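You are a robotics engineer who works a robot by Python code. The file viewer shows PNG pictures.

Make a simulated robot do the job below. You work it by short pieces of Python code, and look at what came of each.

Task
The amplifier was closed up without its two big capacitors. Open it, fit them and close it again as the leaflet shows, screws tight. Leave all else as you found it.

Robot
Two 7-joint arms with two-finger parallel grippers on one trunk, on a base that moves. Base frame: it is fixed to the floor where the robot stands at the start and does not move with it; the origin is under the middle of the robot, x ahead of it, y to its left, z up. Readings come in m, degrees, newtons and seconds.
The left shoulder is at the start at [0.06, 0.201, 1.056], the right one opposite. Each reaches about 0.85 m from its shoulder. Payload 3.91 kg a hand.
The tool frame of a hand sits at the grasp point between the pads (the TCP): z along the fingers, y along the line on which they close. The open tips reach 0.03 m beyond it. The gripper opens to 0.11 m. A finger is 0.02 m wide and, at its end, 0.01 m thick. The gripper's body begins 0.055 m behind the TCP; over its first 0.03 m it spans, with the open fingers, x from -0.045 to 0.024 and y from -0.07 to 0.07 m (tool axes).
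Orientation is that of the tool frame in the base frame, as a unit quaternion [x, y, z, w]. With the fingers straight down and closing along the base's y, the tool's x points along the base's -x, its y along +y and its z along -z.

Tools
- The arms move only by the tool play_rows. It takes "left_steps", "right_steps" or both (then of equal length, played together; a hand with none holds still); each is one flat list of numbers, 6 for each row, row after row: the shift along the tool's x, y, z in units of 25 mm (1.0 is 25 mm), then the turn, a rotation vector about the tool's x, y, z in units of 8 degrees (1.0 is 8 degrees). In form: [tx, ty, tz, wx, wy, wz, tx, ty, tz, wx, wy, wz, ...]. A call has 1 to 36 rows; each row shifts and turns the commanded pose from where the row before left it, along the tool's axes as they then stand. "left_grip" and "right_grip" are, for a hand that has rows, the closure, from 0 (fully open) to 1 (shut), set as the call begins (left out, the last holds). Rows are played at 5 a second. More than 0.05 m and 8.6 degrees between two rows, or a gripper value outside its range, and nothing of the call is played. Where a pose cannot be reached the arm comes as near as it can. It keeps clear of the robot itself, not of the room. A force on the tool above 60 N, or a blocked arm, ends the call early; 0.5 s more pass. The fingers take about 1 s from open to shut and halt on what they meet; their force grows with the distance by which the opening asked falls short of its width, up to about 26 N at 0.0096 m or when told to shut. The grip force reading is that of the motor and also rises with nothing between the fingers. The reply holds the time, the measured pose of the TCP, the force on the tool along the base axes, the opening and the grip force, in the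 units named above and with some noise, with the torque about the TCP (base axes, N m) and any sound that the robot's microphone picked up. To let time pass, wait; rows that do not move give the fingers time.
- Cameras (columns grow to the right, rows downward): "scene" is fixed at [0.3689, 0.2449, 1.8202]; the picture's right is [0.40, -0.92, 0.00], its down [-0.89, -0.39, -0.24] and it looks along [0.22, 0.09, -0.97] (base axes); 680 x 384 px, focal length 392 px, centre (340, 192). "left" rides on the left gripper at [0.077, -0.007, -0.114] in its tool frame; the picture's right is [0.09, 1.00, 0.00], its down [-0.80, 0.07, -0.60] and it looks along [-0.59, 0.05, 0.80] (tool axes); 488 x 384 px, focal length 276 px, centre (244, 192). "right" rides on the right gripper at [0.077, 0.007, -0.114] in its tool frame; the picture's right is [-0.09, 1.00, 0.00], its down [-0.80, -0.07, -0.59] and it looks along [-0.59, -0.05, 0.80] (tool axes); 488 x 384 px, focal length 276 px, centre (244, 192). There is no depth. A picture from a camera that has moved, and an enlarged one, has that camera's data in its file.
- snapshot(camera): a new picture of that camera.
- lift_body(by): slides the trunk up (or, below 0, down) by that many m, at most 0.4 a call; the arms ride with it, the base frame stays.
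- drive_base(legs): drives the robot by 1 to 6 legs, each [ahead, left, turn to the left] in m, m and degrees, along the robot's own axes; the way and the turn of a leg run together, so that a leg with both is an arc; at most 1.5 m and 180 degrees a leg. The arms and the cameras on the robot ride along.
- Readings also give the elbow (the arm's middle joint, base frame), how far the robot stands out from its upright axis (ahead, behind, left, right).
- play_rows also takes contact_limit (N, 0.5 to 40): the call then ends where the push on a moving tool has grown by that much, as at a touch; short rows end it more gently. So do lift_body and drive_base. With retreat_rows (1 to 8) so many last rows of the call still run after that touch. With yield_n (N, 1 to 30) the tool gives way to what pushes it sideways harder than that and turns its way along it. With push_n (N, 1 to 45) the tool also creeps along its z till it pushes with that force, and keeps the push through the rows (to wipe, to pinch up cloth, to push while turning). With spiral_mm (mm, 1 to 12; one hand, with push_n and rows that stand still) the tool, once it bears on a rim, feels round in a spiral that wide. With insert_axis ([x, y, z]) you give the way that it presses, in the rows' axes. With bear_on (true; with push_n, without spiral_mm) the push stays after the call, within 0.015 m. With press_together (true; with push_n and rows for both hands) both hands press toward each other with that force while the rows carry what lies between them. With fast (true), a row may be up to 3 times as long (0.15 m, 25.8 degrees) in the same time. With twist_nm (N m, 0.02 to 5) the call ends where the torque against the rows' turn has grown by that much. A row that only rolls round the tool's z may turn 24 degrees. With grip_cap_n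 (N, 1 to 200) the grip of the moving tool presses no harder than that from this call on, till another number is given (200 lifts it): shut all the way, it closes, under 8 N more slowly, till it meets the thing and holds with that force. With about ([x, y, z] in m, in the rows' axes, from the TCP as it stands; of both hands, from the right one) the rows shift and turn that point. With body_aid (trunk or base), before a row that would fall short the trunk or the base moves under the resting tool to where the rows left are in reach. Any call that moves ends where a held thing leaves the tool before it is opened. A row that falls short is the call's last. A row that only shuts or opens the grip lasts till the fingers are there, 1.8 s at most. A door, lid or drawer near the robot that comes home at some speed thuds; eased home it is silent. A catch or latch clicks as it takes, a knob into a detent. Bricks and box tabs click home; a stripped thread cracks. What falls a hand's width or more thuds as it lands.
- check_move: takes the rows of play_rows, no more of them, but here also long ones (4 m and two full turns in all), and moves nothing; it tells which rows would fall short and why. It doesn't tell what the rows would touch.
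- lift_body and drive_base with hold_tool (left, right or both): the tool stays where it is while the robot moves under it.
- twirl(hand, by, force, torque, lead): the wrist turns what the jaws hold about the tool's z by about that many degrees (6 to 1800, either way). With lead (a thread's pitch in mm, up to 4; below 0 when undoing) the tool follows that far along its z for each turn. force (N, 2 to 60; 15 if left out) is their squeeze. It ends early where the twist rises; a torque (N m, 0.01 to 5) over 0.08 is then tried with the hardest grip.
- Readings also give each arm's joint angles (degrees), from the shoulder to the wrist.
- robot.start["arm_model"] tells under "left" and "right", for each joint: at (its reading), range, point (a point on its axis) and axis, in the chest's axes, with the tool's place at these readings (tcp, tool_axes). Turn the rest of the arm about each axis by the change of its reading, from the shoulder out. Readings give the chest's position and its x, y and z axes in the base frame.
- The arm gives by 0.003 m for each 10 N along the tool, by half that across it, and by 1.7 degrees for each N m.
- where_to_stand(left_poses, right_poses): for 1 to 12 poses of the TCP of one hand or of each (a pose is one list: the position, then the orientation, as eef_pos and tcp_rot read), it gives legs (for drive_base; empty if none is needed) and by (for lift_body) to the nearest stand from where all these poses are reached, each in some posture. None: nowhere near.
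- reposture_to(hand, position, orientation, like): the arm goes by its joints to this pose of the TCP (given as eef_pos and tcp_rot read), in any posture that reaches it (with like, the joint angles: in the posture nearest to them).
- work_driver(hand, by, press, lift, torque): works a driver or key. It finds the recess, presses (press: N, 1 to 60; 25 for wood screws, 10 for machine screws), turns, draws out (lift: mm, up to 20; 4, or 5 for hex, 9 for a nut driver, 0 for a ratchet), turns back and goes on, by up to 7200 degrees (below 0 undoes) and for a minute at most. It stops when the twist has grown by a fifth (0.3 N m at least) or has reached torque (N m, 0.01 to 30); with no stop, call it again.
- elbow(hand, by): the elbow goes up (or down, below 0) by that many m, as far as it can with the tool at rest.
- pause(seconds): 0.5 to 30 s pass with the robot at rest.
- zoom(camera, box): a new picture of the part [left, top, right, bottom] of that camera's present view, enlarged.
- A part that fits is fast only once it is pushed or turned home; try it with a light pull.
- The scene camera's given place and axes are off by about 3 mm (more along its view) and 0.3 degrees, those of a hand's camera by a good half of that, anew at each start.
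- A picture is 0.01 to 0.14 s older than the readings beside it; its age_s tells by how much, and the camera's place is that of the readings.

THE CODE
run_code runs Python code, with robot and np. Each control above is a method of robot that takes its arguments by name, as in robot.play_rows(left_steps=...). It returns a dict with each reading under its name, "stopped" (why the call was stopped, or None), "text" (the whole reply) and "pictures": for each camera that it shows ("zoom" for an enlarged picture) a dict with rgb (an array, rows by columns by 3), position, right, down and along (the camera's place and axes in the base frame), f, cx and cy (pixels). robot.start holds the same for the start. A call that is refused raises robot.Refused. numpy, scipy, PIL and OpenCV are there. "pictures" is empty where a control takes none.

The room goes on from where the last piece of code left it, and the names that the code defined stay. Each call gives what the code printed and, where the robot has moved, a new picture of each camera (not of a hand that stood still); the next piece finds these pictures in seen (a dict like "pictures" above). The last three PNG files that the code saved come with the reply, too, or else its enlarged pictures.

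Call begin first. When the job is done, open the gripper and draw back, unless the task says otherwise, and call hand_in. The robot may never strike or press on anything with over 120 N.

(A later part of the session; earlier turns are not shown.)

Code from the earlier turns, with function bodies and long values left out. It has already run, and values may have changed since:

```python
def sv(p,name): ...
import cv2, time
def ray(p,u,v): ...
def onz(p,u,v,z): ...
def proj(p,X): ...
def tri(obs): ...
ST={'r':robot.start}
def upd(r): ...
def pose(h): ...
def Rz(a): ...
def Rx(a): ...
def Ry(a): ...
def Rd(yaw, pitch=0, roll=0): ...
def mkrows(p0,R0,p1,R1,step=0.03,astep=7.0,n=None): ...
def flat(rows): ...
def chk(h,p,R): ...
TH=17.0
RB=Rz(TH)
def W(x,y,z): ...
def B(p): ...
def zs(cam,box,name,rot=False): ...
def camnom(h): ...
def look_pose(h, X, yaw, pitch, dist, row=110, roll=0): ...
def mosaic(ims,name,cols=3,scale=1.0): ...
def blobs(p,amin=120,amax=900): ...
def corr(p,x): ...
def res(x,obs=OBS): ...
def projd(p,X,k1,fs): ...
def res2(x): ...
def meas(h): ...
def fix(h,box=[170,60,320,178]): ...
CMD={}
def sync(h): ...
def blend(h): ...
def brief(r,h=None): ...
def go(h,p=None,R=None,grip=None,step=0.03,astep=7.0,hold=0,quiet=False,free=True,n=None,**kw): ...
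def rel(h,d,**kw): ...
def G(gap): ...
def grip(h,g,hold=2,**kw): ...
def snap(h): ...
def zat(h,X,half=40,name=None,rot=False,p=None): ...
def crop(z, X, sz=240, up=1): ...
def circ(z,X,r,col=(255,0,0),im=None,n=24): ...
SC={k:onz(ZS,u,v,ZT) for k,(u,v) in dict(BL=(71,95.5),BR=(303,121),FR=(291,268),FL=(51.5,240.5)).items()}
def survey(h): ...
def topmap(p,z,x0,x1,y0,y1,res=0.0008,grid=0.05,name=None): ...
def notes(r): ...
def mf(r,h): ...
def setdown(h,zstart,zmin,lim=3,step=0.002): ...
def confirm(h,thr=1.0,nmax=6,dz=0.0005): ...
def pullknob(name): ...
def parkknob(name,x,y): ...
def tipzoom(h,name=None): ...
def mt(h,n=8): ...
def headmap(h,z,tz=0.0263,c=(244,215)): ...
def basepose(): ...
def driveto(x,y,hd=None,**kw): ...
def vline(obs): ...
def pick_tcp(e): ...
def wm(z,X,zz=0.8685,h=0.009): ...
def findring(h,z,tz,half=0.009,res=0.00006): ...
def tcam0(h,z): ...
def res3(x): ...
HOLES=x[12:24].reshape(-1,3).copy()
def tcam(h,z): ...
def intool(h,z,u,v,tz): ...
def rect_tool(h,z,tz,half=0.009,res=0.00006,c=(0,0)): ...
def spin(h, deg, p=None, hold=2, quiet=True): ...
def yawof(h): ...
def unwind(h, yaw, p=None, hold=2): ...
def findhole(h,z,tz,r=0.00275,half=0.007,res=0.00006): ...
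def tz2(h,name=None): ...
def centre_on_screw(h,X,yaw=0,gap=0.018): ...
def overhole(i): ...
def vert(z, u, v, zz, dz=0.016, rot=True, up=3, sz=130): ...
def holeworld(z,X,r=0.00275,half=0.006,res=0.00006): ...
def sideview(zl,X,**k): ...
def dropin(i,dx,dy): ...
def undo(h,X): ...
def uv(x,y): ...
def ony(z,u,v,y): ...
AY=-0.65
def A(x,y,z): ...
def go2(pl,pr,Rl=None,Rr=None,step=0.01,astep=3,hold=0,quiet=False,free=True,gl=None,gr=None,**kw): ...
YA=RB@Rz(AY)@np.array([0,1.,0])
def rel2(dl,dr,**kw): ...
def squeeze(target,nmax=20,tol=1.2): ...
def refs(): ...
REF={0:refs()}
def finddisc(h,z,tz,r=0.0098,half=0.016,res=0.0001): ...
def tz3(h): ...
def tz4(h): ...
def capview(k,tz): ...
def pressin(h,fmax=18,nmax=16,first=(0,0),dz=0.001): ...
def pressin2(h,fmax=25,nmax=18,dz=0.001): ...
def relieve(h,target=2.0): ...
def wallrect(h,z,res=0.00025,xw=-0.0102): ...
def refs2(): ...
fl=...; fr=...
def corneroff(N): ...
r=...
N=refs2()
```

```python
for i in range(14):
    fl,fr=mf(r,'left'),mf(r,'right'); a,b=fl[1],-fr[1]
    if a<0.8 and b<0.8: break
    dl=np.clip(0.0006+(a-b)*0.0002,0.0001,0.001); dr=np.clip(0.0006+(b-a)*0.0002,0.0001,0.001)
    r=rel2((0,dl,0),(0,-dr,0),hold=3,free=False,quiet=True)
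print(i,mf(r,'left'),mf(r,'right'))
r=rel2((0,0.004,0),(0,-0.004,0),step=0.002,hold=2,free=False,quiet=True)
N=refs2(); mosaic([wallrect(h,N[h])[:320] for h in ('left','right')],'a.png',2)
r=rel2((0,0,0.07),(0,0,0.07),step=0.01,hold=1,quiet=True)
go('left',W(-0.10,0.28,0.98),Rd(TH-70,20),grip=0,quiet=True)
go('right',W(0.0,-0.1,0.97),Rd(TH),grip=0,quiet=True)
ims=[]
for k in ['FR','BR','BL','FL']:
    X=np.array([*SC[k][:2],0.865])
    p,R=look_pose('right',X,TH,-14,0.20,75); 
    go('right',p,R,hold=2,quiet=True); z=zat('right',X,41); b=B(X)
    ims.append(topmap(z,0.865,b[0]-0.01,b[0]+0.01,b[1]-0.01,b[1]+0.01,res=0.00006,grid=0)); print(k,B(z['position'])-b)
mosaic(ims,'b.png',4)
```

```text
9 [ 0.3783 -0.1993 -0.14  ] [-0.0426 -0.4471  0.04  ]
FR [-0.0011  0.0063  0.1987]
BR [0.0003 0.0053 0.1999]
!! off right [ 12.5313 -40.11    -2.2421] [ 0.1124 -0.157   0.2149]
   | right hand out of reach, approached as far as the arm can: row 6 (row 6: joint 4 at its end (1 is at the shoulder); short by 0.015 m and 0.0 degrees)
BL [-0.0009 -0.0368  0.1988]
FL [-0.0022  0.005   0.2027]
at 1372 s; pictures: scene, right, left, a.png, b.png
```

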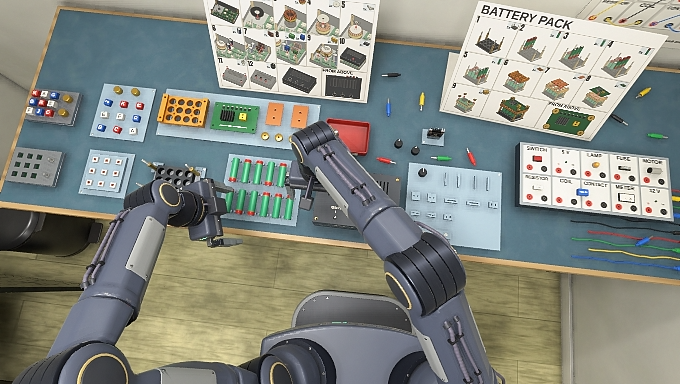

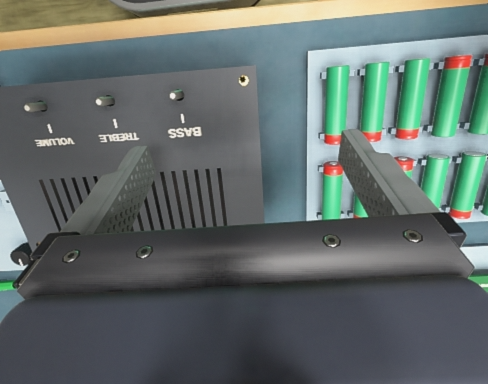

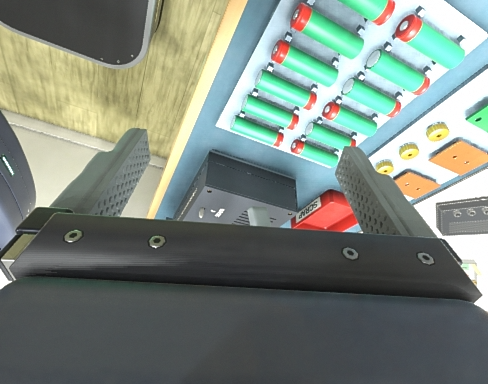

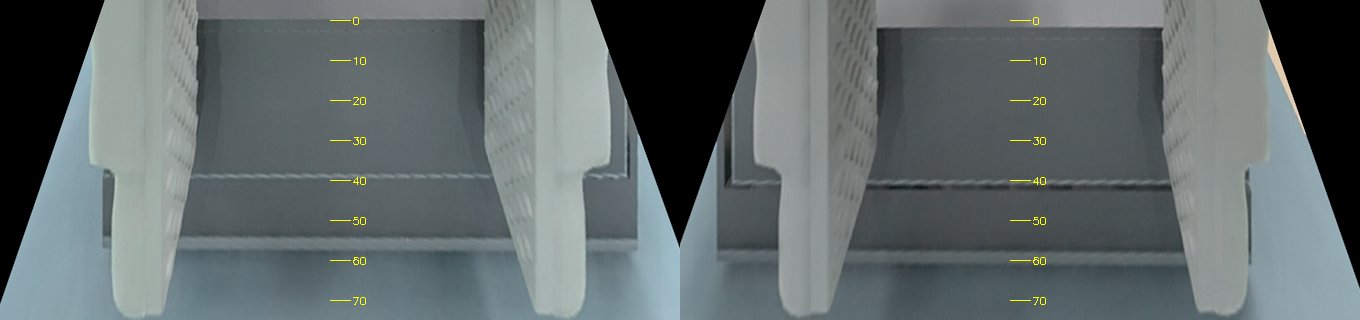

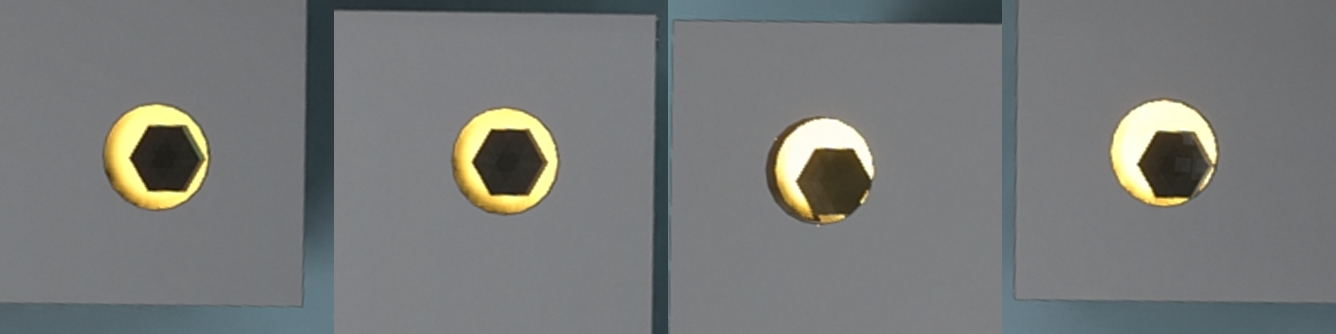

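```python
go('right',W(-0.05,-0.22,0.98),Rd(TH),quiet=True)
Rn=Rd(TH+AY-90,1.0)
go('left',A(-0.057,0.121,0.92),Rn,grip=G(0.003),hold=3,quiet=True)
r=go('left',A(-0.057,0.121,0.839),Rn,step=0.005,hold=3,contact_limit=4)
zs0=zat('scene',A(-0.03,0.06,0.865),57)
for i in range(26):
    f=mf(r,'left')
    if f[1]>4.5: break
    r=go('left',CMD['left'][0]-YA*(0.001 if i<3 else 0.0004),hold=4,free=False,quiet=True); print(np.round(B(CMD['left'][0])*1000,1),np.round(B(pose('left')[0])*1000,1),np.round(mf(r,'left'),1))
go('left',CMD['left'][0]+YA*0.008,step=0.002,hold=1,free=False,quiet=True)
rel('left',(0,0,0.08),step=0.015,quiet=True)
def holecheck():
    ims=[]
    for k in ['FR','BR','BL','FL']:
        h='right' if k[1]=='R' else 'left'
        X=np.array([*SC[k][:2],0.865]); p,R=look_pose(h,X,TH,-14,0.20,75)
        if k=='BL': go('right',W(-0.05,-0.25,0.98),Rd(TH),quiet=True)
        go(h,p,R,hold=2,quiet=True); z=zat(h,X,41); b=B(X)
        ims.append(topmap(z,0.865,b[0]-0.01,b[0]+0.01,b[1]-0.01,b[1]+0.01,res=0.00006,grid=0)); print(k,B(z['position'])-b)
    mosaic(ims,'b.png',4)
go('left',W(-0.05,0.22,0.98),Rd(TH-20),quiet=True)
holecheck()
```

```text
left B [-62.3 116.8 837.7] z [-0.003 -0.02  -1.   ] yaw -90.4 F [ 0.1 -0.1  0.3] T [-0.02 -0.03 -0.01] gap 0.0029 gf 0.1 t 1381.7 
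[-63.5 115.3 838.8] [-62.4 116.6 838.2] [-0.3  0.1 -0. ]
[-63.5 114.3 838.8] [-61.4 115.2 838.5] [ 0.2  0.  -0.2]
[-63.5 113.3 838.8] [-62.2 114.8 837.6] [ 0.1 -0.1  0.2]
[-63.5 112.9 838.8] [-62.2 114.8 837.6] [0.1 0.6 0.1]
[-63.5 112.5 838.8] [-62.  113.2 837.9] [-0.1 -0.  -0.5]
[-63.6 112.1 838.8] [-62.  113.2 837.9] [-0.1  0.2  0.1]
[-63.6 111.7 838.8] [-62.8 112.7 838.4] [-0.1 -0.2  0.3]
[-63.6 111.3 838.8] [-62.9 112.7 838.4] [-0.1 -0.2 -0. ]
[-63.6 110.9 838.8] [-62.9 112.8 838.4] [0.3 0.1 0.1]
[-63.6 110.5 838.8] [-63.1 111.6 837.6] [-0.2  0.4  0.4]
[-63.6 110.1 838.8] [-63.1 111.5 837.7] [ 0.1  0.5 -0.1]
[-63.6 109.7 838.8] [-62.4 110.1 837.9] [-0.   0.8 -0.4]
[-63.6 109.3 838.8] [-62.4 110.1 837.9] [-0.3  0.8 -0.1]
[-63.6 108.9 838.8] [-62.7 110.2 837. ] [-0.1  2.2  0.3]
[-63.6 108.5 838.8] [-62.7 110.2 836.9] [0.  2.7 0.2]
[-63.6 108.1 838.8] [-62.7 110.2 836.9] [0.4 2.8 0.2]
[-63.6 107.7 838.8] [-62.9 110.1 837.1] [ 0.   4.3 -0.1]
[-63.6 107.3 838.8] [-62.9 110.1 837.1] [-0.1  4.8  0.2]
FR [0.0003 0.0045 0.201 ]
BR [0.0011 0.0047 0.2   ]
BL [ 0.0026 -0.006   0.2003]
FL [ 0.0011 -0.0066  0.1999]
at 1416 s; pictures: scene, right, left, b.png
```

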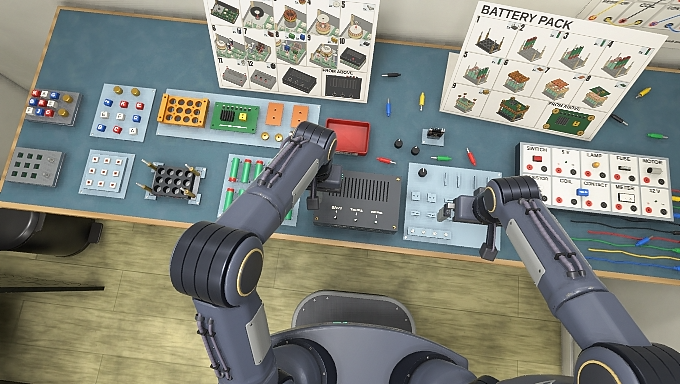

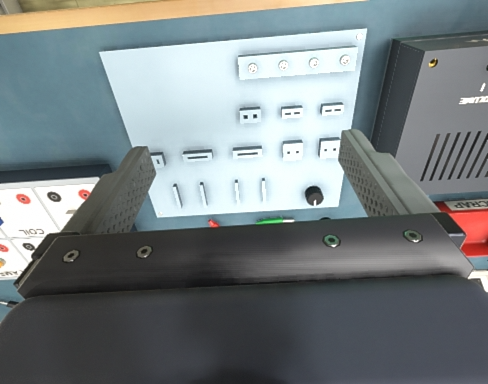

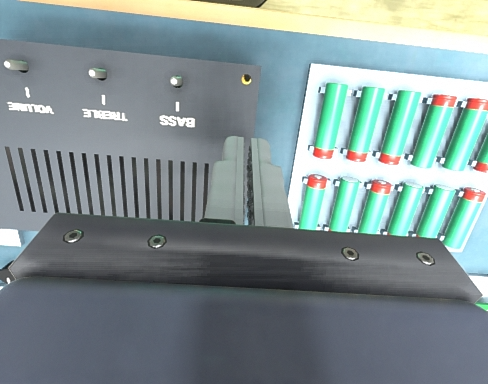

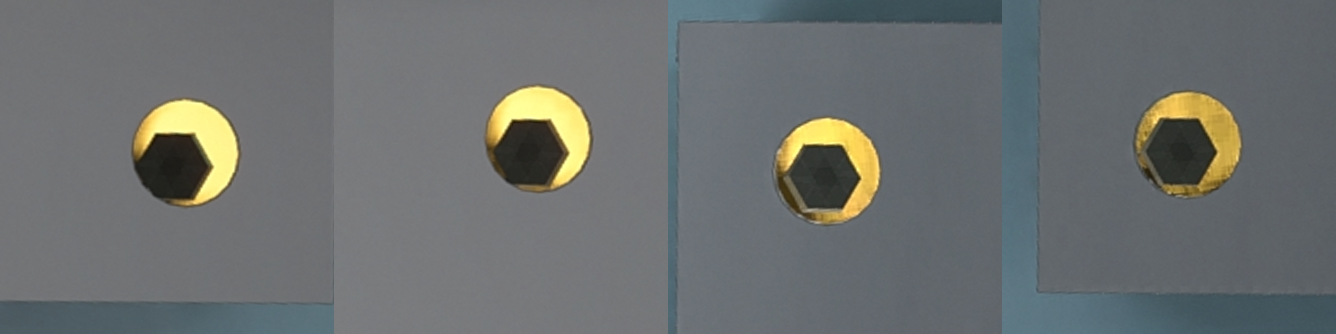

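```python
go('left',W(-0.06,0.27,0.95),Rd(TH-65,45),grip=0,quiet=True)
ZBT=0.8465  # TCP height with tips on the holder
def pickscrew(i):
    X=HOLES[i]
    go('right',[X[0],X[1],0.93],Rd(TH),grip=G(0.017),hold=2,quiet=True)
    go('right',[X[0],X[1],0.872],step=0.02,hold=1,quiet=True)
    go('right',[X[0],X[1],0.856],step=0.008,hold=2,quiet=True)
    z=tipzoom('right'); e,sco,im1=findring('right',z,0.856-(ZBT-0.0263)); e=e-0.0002; print('hover',e*1000,round(float(sco)))
    t,R=CMD['right'][:2]; go('right',t+R@np.array([e[0],e[1],0]),hold=1,free=False,quiet=True)
    r=setdown('right',0.851,0.840,step=0.001)
    for k in range(3):
        z=tipzoom('right'); e,sco,im2=findring('right',z,0.0263); e=e-0.0002; print('down',e*1000,round(float(sco)))
        if np.linalg.norm(e)<0.0006: break
        t,R=CMD['right'][:2]; go('right',t+R@np.array([e[0],e[1],0])*0.8,hold=2,free=False,quiet=True)
    r=grip('right',1,hold=3)
    rel('right',(0,0,0.012),step=0.002,free=False,quiet=True)
    rel('right',(0,0,0.02),step=0.01,hold=2,quiet=True)
    z=tipzoom('right'); e,sco,im3=findring('right',z,0.0263); print('held',e*1000,round(float(sco)),ST['r']['right_finger_gap'])
    go('right',[X[0],X[1],0.935],quiet=True)
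    return z,im3
def overlid(k,yaw=0):
    X=SC[k]
    go('right',[X[0],X[1],0.935],Rd(TH+yaw),hold=1,quiet=True)
    go('right',[X[0],X[1],0.915],step=0.01,hold=3)
    return lidlook(k)
def lidlook(k,name='a.png'):
    X=SC[k]; tz=CMD['right'][0][2]-0.8648
    z=tz2('right'); e,sco,im=findhole('right',z,tz,r=0.0032); print('lid hole',e*1000,sco,'tz',tz)
    zl=zat('left',[X[0],X[1],0.872],41)
    mosaic([z,cv2.resize(im,None,fx=1.5,fy=1.5),sideview(zl,[X[0],X[1],0.865],r=0.0032)],name,3); return e
z,im=pickscrew(3); mosaic([z,im],'b.png',2)
e=overlid('BL')
```

```text
hover [ 0.82 -2.42] 70
right B [ -67.  -242.1  845.9] z [ 0.002 -0.    -1.   ] yaw -0.1 F [ 0.6 -1.7  0.9] T [-0.    0.02 -0.03] gap 0.0168 gf 0.0 t 1427.0 STOP stopped in row 7 (right hand): the force on the tool changed by as much as was asked; the commanded pose now lies on the row's line, as far along as the tool got
down [0.34 0.64] 77
down [ 0.22 -0.14] 80
right B [ -67.3 -241.6  847. ] z [-0.    -0.002 -1.   ] yaw 0.0 F [ 0.7  0.5 -0.1] T [ 0.03 -0.01  0.01] gap 0.0079 gf 25.5 t 1429.3 
held [0.24 0.12] 45 0.0079
right B [ 55.3  89.9 914.9] z [ 0.002 -0.002 -1.   ] yaw 0.0 F [-0.8  0.8 -0.4] T [0.02 0.01 0.  ] gap 0.0079 gf 25.3 t 1436.7 
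lid hole [-1.06  1.76] (0.26, np.float64(2.98)) tz 0.050185000000000035
at 1437 s; pictures: scene, right, left, b.png, a.png
```

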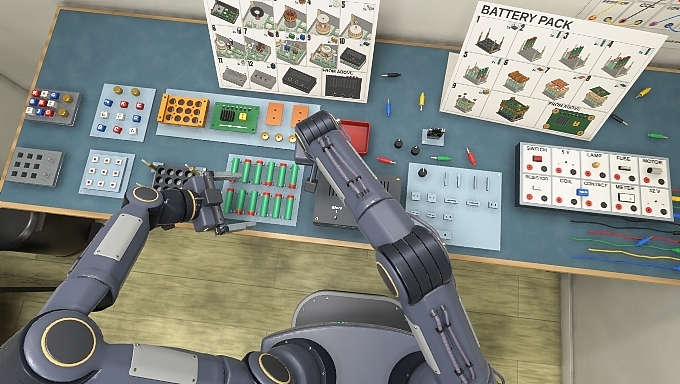

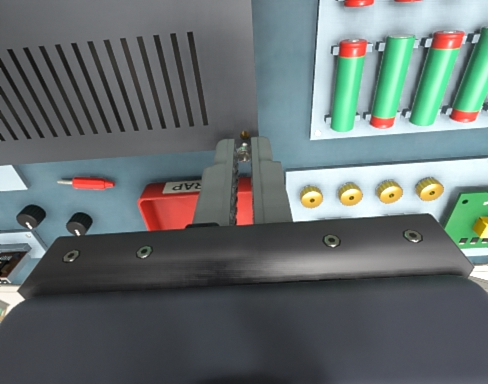

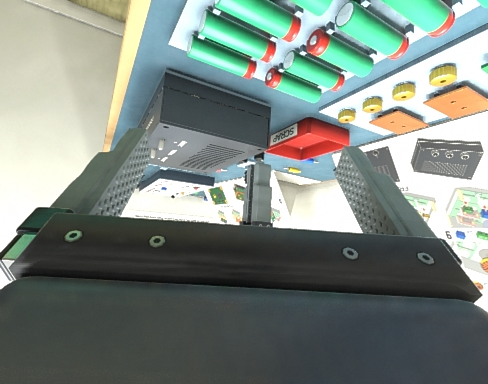

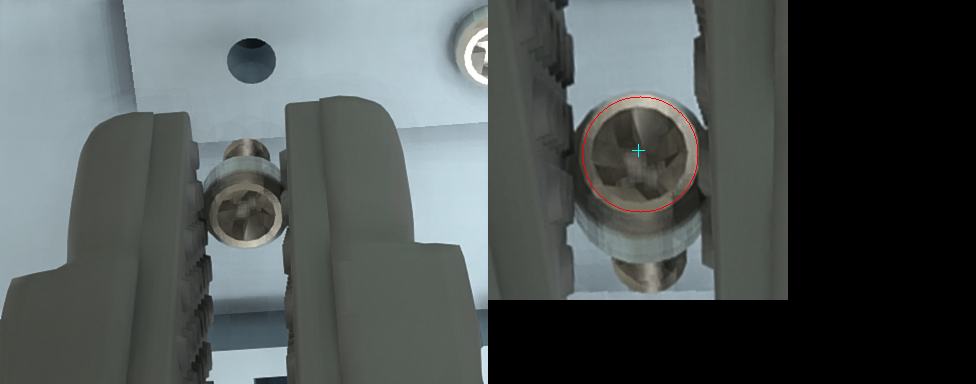

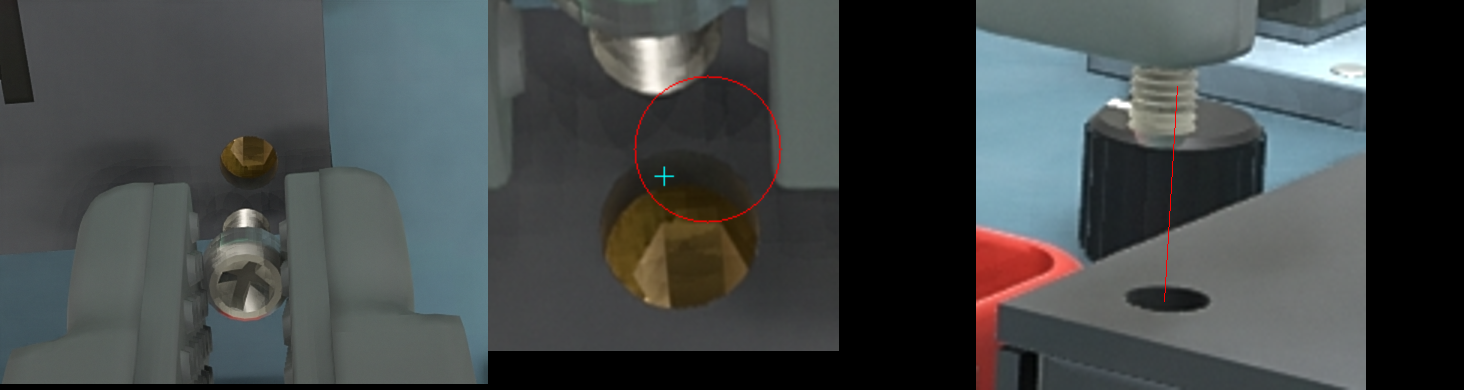

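```python
def findlid(h,z,tz,r=0.0032,half=0.007,res=0.00006):
    im,xs=rect_tool(h,z,tz,half,res); f=im.astype(np.float32); g=cv2.GaussianBlur((f[...,0]-f[...,2])/(f.sum(2)+30)*400,(0,0),1.5)
    gx=cv2.Sobel(g,cv2.CV_32F,1,0); gy=cv2.Sobel(g,cv2.CV_32F,0,1); s_=-1/(np.hypot(gx,gy)+40); gx*=s_; gy*=s_
    n=int(r/res)+4; yy,xx=np.mgrid[-n:n+1,-n:n+1]; rr=np.hypot(xx,yy)+1e-9
    w=np.exp(-0.5*((rr-r/res)/1.2)**2)*(yy>0); w/=w.sum()
    sc_=cv2.filter2D(gx,-1,(w*xx/rr).astype(np.float32),borderType=0)+cv2.filter2D(gy,-1,(w*yy/rr).astype(np.float32),borderType=0)
    i,j=np.unravel_index(sc_.argmax(),sc_.shape)
    im=im.copy(); cv2.circle(im,(int(j),int(i)),int(r/res),(255,0,0),1); cv2.drawMarker(im,(len(xs)//2,len(xs)//2),(0,255,255),0,12,1)
    return np.array([xs[i],xs[j]]),round(float(sc_.max()),2),im
def lidlook(k,name='a.png'):
    X=SC[k]; tz=0.5*(CMD['right'][0][2]+pose('right')[0][2])-0.8648
    z=tz2('right'); e,sco,im=findlid('right',z,tz); print('lid hole',e*1000,sco,'tz',tz)
    zl=zat('left',[X[0],X[1],0.872],41)
    mosaic([z,cv2.resize(im,None,fx=1.5,fy=1.5),sideview(zl,[X[0],X[1],0.865],r=0.0032)],name,3); return e
rel('right',(-0.0019,0.0008,-0.005),step=0.003,hold=3,free=False)
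e=lidlook('BL')
```

```text
right B [ 53.5  89.7 910.1] z [ 0.002 -0.002 -1.   ] yaw 0.0 F [ 0.1  0.3 -0.2] T [0.01 0.01 0.  ] gap 0.0079 gf 25.8 t 1437.8 
lid hole [ 0.08 -0.16] 0.7 tz 0.045242500000000074
at 1438 s; pictures: scene, right, a.png
```

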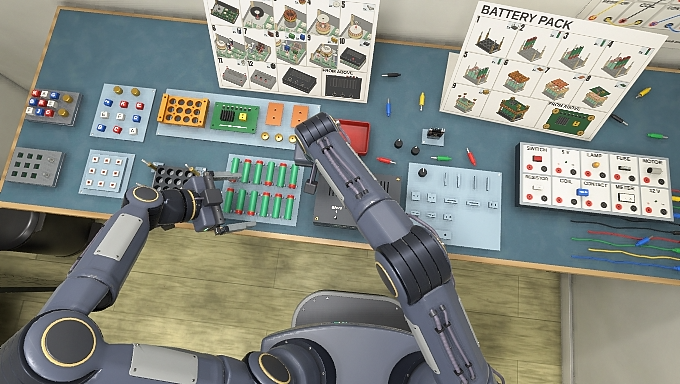

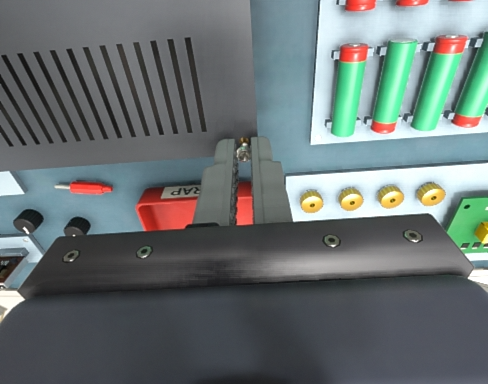

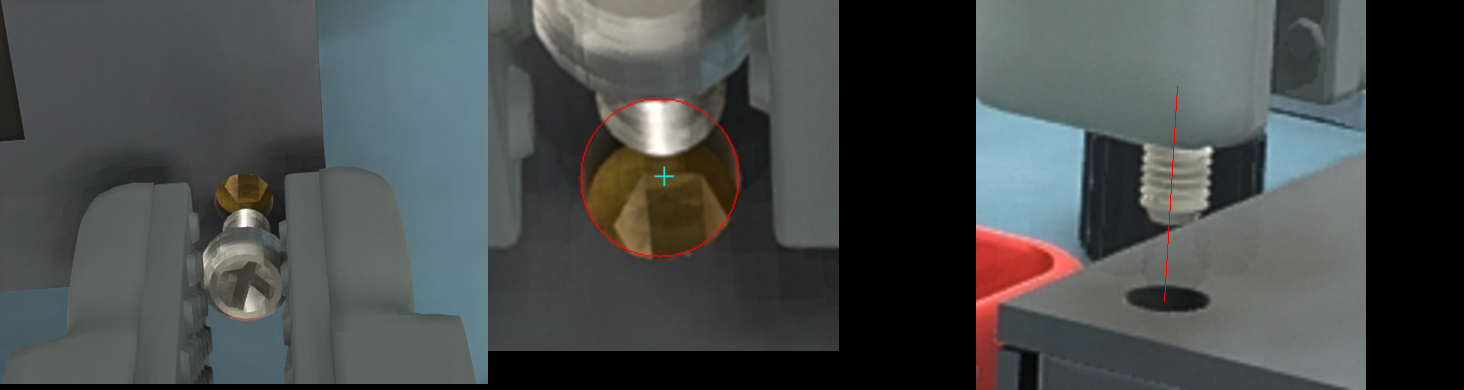

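```python
def lowerscrew(nmax=16,thr=2.0):
    for i in range(nmax):
        z_=pose('right')[0][2]; dz=0.002 if z_>0.906 else 0.001
        r=rel('right',(0,0,-dz),hold=3,free=False,quiet=True); f=mf(r,'right')
        print(np.round(B(CMD['right'][0])*1000,1),np.round(B(pose('right')[0])*1000,1),np.round(f,1))
        if f[2]>thr: break
lowerscrew()
zd=tipzoom('right'); zc=zat('left',SC['BL'],41)
mosaic([np.rot90(zc['rgb'],2),zd],'a.png',2)
```

```text
[ 52.5  90.2 908. ] [ 53.9  91.2 908.4] [ 0.3  0.1 -0.1]
[ 52.5  90.2 906. ] [ 52.3  90.6 906.3] [ 0.4 -0.2  0.2]
[ 52.5  90.2 904. ] [ 54.1  89.9 903.5] [-0.  -0.1 -0.2]
[ 52.5  90.2 903. ] [ 53.6  89.9 903.3] [ 0.   0.1 -0. ]
[ 52.5  90.2 902. ] [ 53.2  89.3 900.8] [0.2 0.1 0.4]
[ 52.5  90.2 901. ] [ 53.3  89.4 900.9] [-0.   0.1  0.2]
[ 52.5  90.2 900. ] [ 52.1  90.4 901. ] [-0.1 -0.  -0.2]
[ 52.5  90.2 899. ] [ 54.5  88.9 900.5] [ 0.1 -0.2 -0.1]
[ 52.5  90.2 898. ] [ 54.1  89.5 899.7] [-0.4  0.5 -1.3]
[ 52.5  90.2 897. ] [ 54.1  89.5 899.7] [-0.9  0.7 -0.6]
[ 52.5  90.2 896. ] [ 54.   89.5 899.7] [-1.2  0.4  2.5]
at 1448 s; pictures: scene, right, a.png
```

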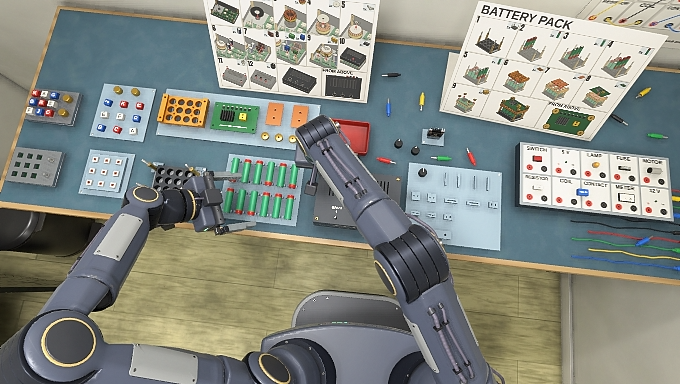

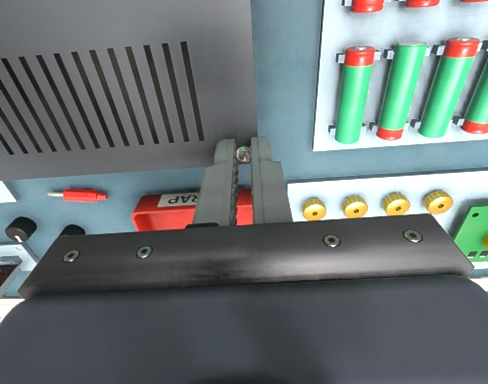

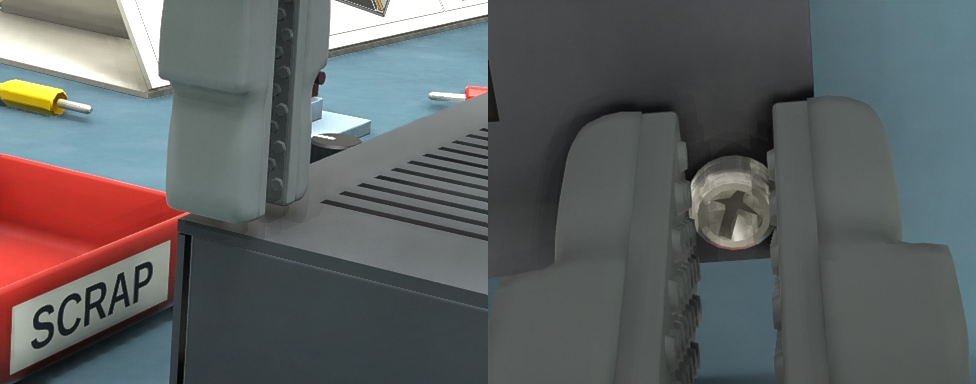

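```python
SC['BL']=np.array([*CMD['right'][0][:2],0.869])
rel('right',(0.0004,0,0.0008),hold=2,free=False,quiet=True)
r=upd(robot.twirl(hand='right',by=720,force=60,torque=0.3,lead=0.8)); brief(r,'right'); notes(r); sync('right'); print(r['right_joint angles'])
def sideshot(k,yaw,z=0.9):
    unwind('right',yaw,[*SC[k][:2],max(z,pose('right')[0][2])])
    zc=zat('left',SC[k],41); q=crop(zc,SC[k],170,3); return np.rot90(q['rgb'],2)
rel('right',(0,0,0.002),free=False,quiet=True)
im=sideshot('BL',-65,0.905)
mosaic([im,tipzoom('right')],'a.png',2)
```

```text
right B [ 54.3  90.7 897.7] z [ 0.007 -0.009 -1.   ] yaw -0.6 F [-0.2  1.2  0. ] T [ 0.04 -0.01  0.01] gap 0.0149 gf 0.1 t 1496.3 
   | fingers rolled: 720.0
   | strokes: 6
[-39.5, 73.5, -10.5, 50.5, -7.2, 68.1, 39.9]
at 1499 s; pictures: scene, right, a.png
```

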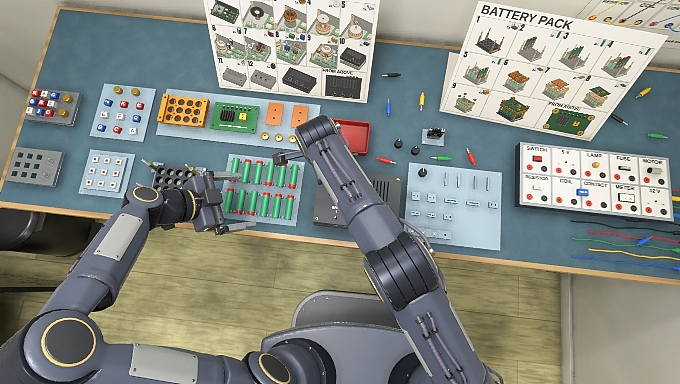

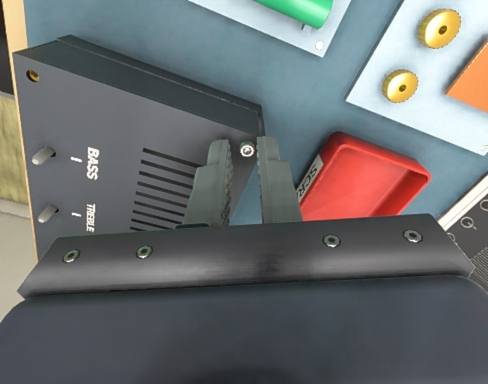

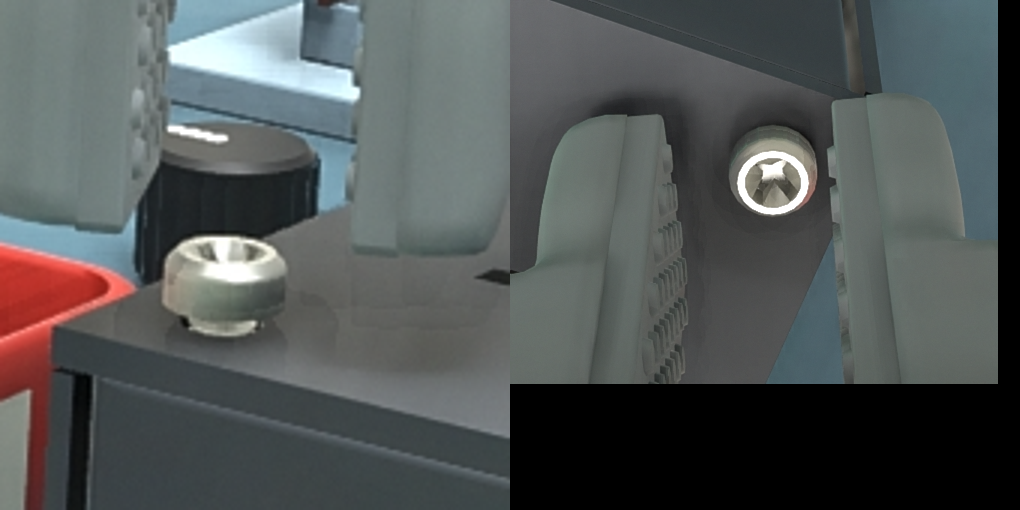

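```python
rel('right',(0,0,0.03),quiet=True); unwind('right',0)
z,im=pickscrew(0); mosaic([z,im],'b.png',2)
go('left',W(-0.14,0.06,0.94),Rd(TH-70,47),quiet=True)
e=overlid('FR')
```

```text
hover [0.88 0.82] 82
right B [ -66.5 -156.   846. ] z [ 0.  0. -1.] yaw -0.1 F [-0.2 -0.4  0.1] T [-0.04 -0.04  0.01] gap 0.0171 gf 0.0 t 1510.6 STOP stopped in row 7 (right hand): the force on the tool changed by as much as was asked; the commanded pose now lies on the row's line, as far along as the tool got
down [0.64 1.  ] 74
down [-0.44 -0.32] 74
right B [ -67.9 -154.2  845.5] z [-0.002 -0.002 -1.   ] yaw -0.1 F [-0.2 -2.   0. ] T [-0.08  0.02 -0.02] gap 0.0078 gf 25.9 t 1512.6 
held [-0.6   0.06] 33 0.0078
right B [ -70.5 -102.4  915.1] z [-0.002  0.    -1.   ] yaw -0.1 F [0.7 0.3 0.5] T [-0.01 -0.04 -0.01] gap 0.0078 gf 26.0 t 1520.2 
lid hole [-2.08  0.86] 0.67 tz 0.050257500000000066
at 1520 s; pictures: scene, right, left, b.png, a.png
```

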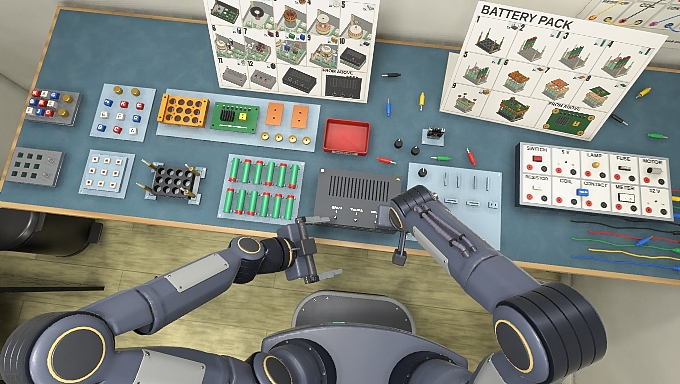

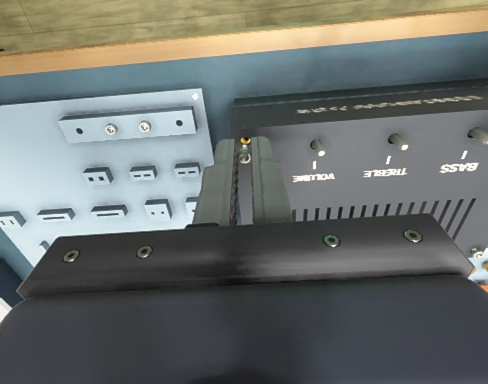

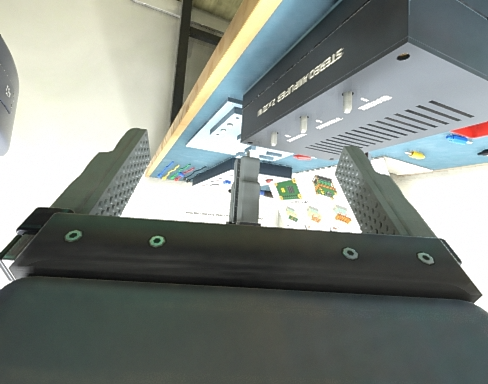

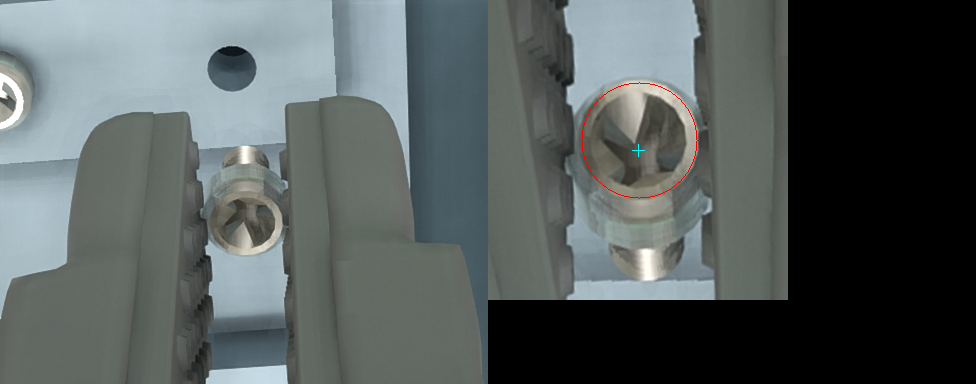

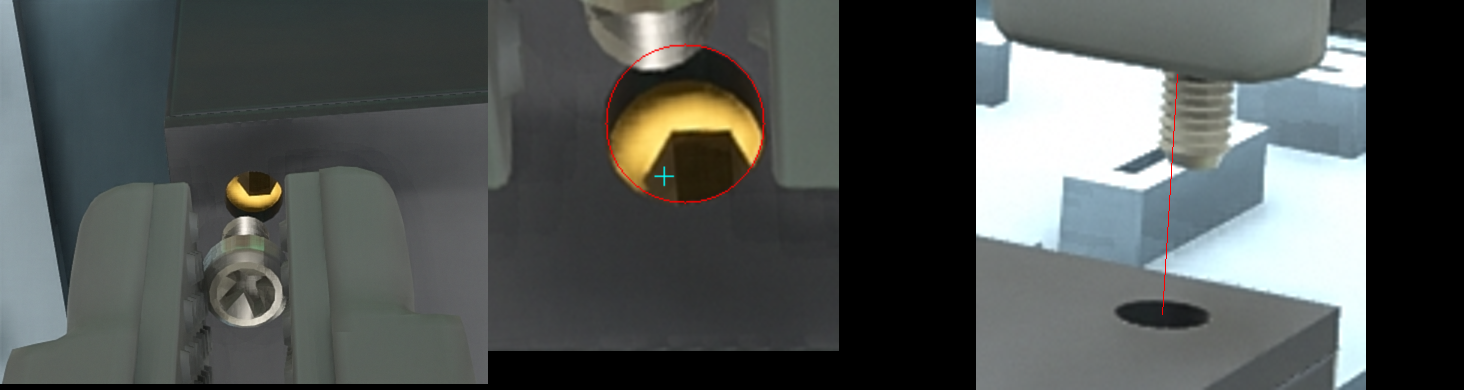

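```python
rel('right',(0.0011,0.0011,-0.006),step=0.003,hold=3,free=False)
e=lidlook('FR')
```

```text
right B [ -67.6 -100.3  908.6] z [-0.002  0.    -1.   ] yaw -0.1 F [-0.   0.2 -0.7] T [ 0.01 -0.01 -0.03] gap 0.0078 gf 26.3 t 1521.5 
lid hole [ 0.44 -1.3 ] 0.7 tz 0.04400749999999998
at 1522 s; pictures: scene, right, a.png
```

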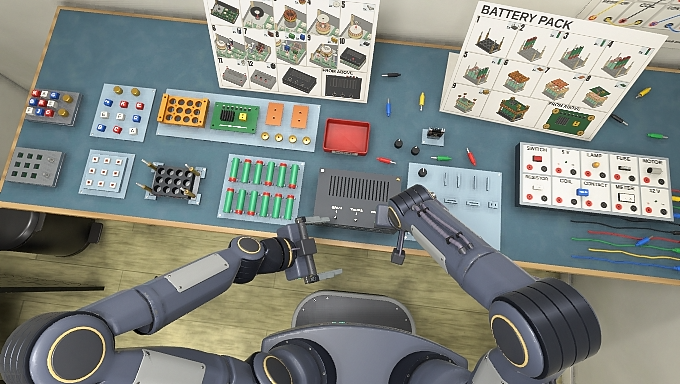

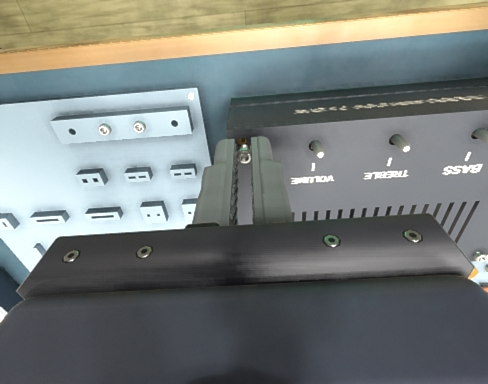

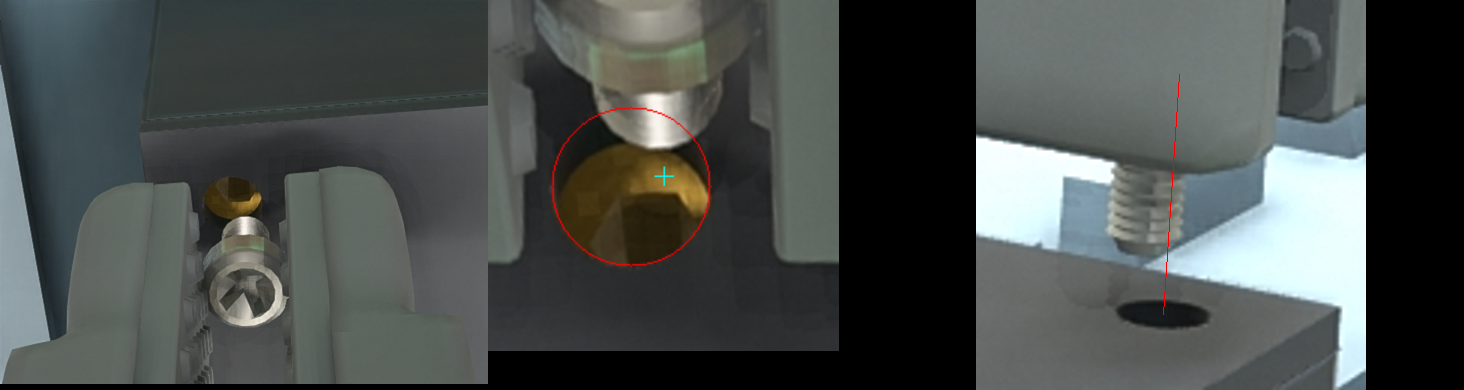

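```python
def homein(held,bias=(0,0),tol=0.0004,n=8):
    # held: screw's offset in the tool; bias: aim relative to lid hole, bench axes
    for i in range(n):
        tz=0.5*(CMD['right'][0][2]+pose('right')[0][2])-0.8648
        e,sco,im=findlid('right',tz2('right'),tz); R=CMD['right'][1]
        d=RB.T@R@np.array([e[0]-held[0],e[1]-held[1],0])+np.array([*bias,0]); d[2]=0
        print('err',np.round(d[:2]*1000,2),sco)
        if np.linalg.norm(d)<tol or sco<0.4: break
        rel('right',d*0.6,hold=3,free=False,quiet=True)
homein((-0.0006,0.00006),(-0.0004,0.00035))
e=lidlook('FR','b.png')
lowerscrew()
zd=tipzoom('right'); zc=zat('left',SC['FR'],41)
mosaic([np.rot90(zc['rgb'],2),zd],'a.png',2)
```

```text
err [-1.38 -1.01] 0.7
err [-0.42 -0.35] 0.69
err [-0.42 -0.41] 0.69
err [-0.54  0.13] 0.69
err [0.36 0.91] 0.66
err [-0.72 -0.05] 0.68
err [ 0.54 -0.65] 0.66
err [ 0.48 -0.23] 0.68
lid hole [-1.42 -0.58] 0.67 tz 0.04450749999999992
[ -70.4 -100.8  907. ] [ -70.  -100.5  906.7] [-0.   0.1  0.1]
[ -70.4 -100.8  905. ] [ -70.5 -101.9  904.4] [ 0.3 -0.2 -0. ]
[ -70.4 -100.8  904. ] [ -70.6 -100.7  904.8] [0.2 0.1 0. ]
[ -70.4 -100.8  903. ] [ -70.6 -101.3  902.1] [0.2 0.2 0. ]
[ -70.4 -100.8  902. ] [ -70.2 -101.   902.1] [-0.3  0.  -0.2]
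[ -70.4 -100.8  901. ] [ -70.2 -100.7  901.5] [0.1 0.1 0.1]
[ -70.4 -100.8  900. ] [ -70.1 -100.7  901.6] [0.  0.1 0.2]
[ -70.4 -100.8  899. ] [ -70.2 -100.6  899.3] [-0.1 -0.5  0.1]
[ -70.4 -100.8  898. ] [ -70.6 -100.1  897.6] [-0.1 -0.1 -1.1]
[ -70.4 -100.8  897. ] [ -70.6 -100.1  897.5] [-0.1  0.4  4.2]
at 1538 s; pictures: scene, right, b.png, a.png
```

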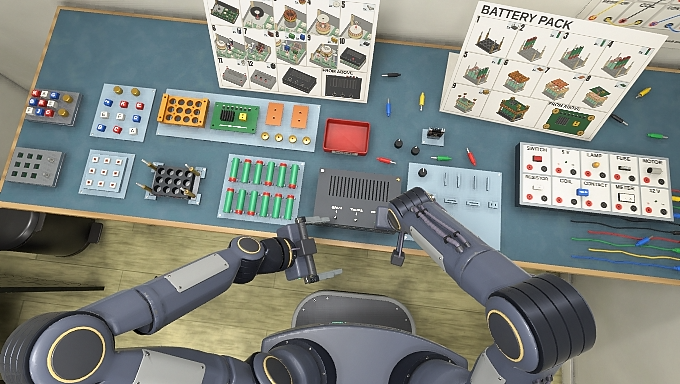

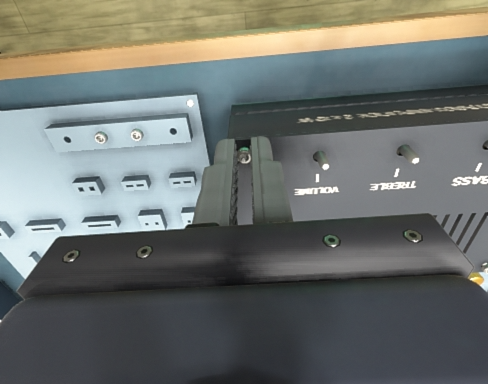

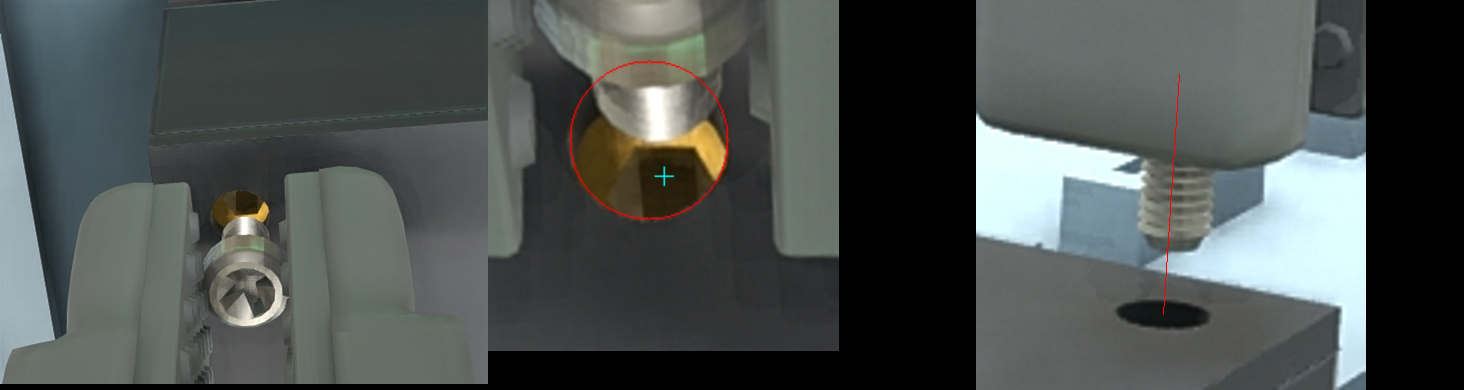

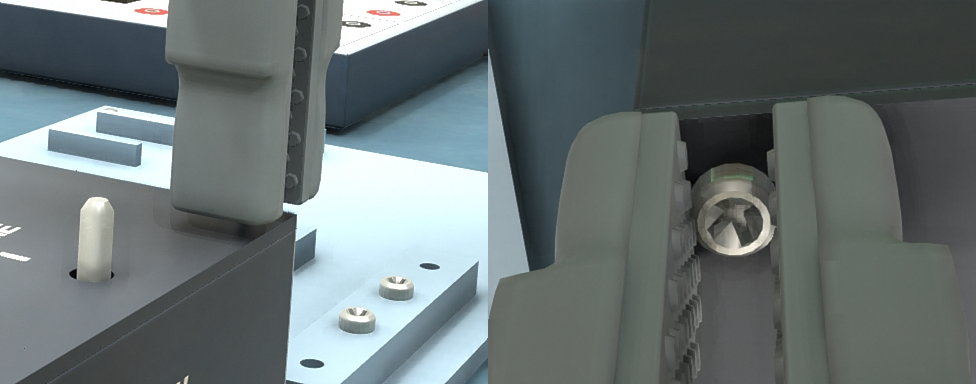

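```python
def runin(k,yaw_side):
    SC[k]=np.array([*CMD['right'][0][:2],0.869])
    rel('right',(0,0,0.0008),hold=2,free=False,quiet=True)
    r=upd(robot.twirl(hand='right',by=720,force=60,torque=0.3,lead=0.8)); brief(r,'right'); notes(r); sync('right')
    rel('right',(0,0,0.002),free=False,quiet=True)
    im=sideshot(k,yaw_side,0.905)
    rel('right',(0,0,0.03),quiet=True); unwind('right',0)
    return im
im0=runin('FR',-65)
go('left',W(-0.10,0.27,0.95),Rd(TH-80,45),quiet=True)
z,im=pickscrew(2); mosaic([im0,z,im],'b.png',3)
e=overlid('FL')
```

```text
right B [ -67.6 -100.1  897.7] z [-0.007  0.005 -1.   ] yaw 179.6 F [-0.1  0.4 -0.2] T [-0.01 -0.01  0.  ] gap 0.0154 gf 0.0 t 1578.1 
   | fingers rolled: 720.0
   | strokes: 5
hover [ 0.16 -0.38] 89
right B [ -66.8 -212.3  845.6] z [ 0.  0. -1.] yaw -0.2 F [-0.5 -0.5 -0.2] T [ 0.    0.01 -0.01] gap 0.0175 gf 0.2 t 1595.7 STOP stopped in row 8 (right hand): the force on the tool changed by as much as was asked; the commanded pose now lies on the row's line, as far along as the tool got
down [-0.38  0.52] 85
down [-0.02 -0.26] 76
right B [ -68.  -210.6  844.7] z [ 0.004 -0.001 -1.   ] yaw -0.3 F [0.2 0.4 1.3] T [0.   0.01 0.  ] gap 0.008 gf 25.7 t 1597.8 
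held [0.42 0.12] 31 0.008
right B [-69.   92.2 915.4] z [ 0.001  0.006 -1.   ] yaw 0.2 F [ 0.2 -0.2  0.1] T [-0.03 -0.    0.01] gap 0.008 gf 26.5 t 1605.2 
lid hole [-0.82 -1.36] 0.71 tz 0.050429999999999975
at 1605 s; pictures: scene, right, left, b.png, a.png
```

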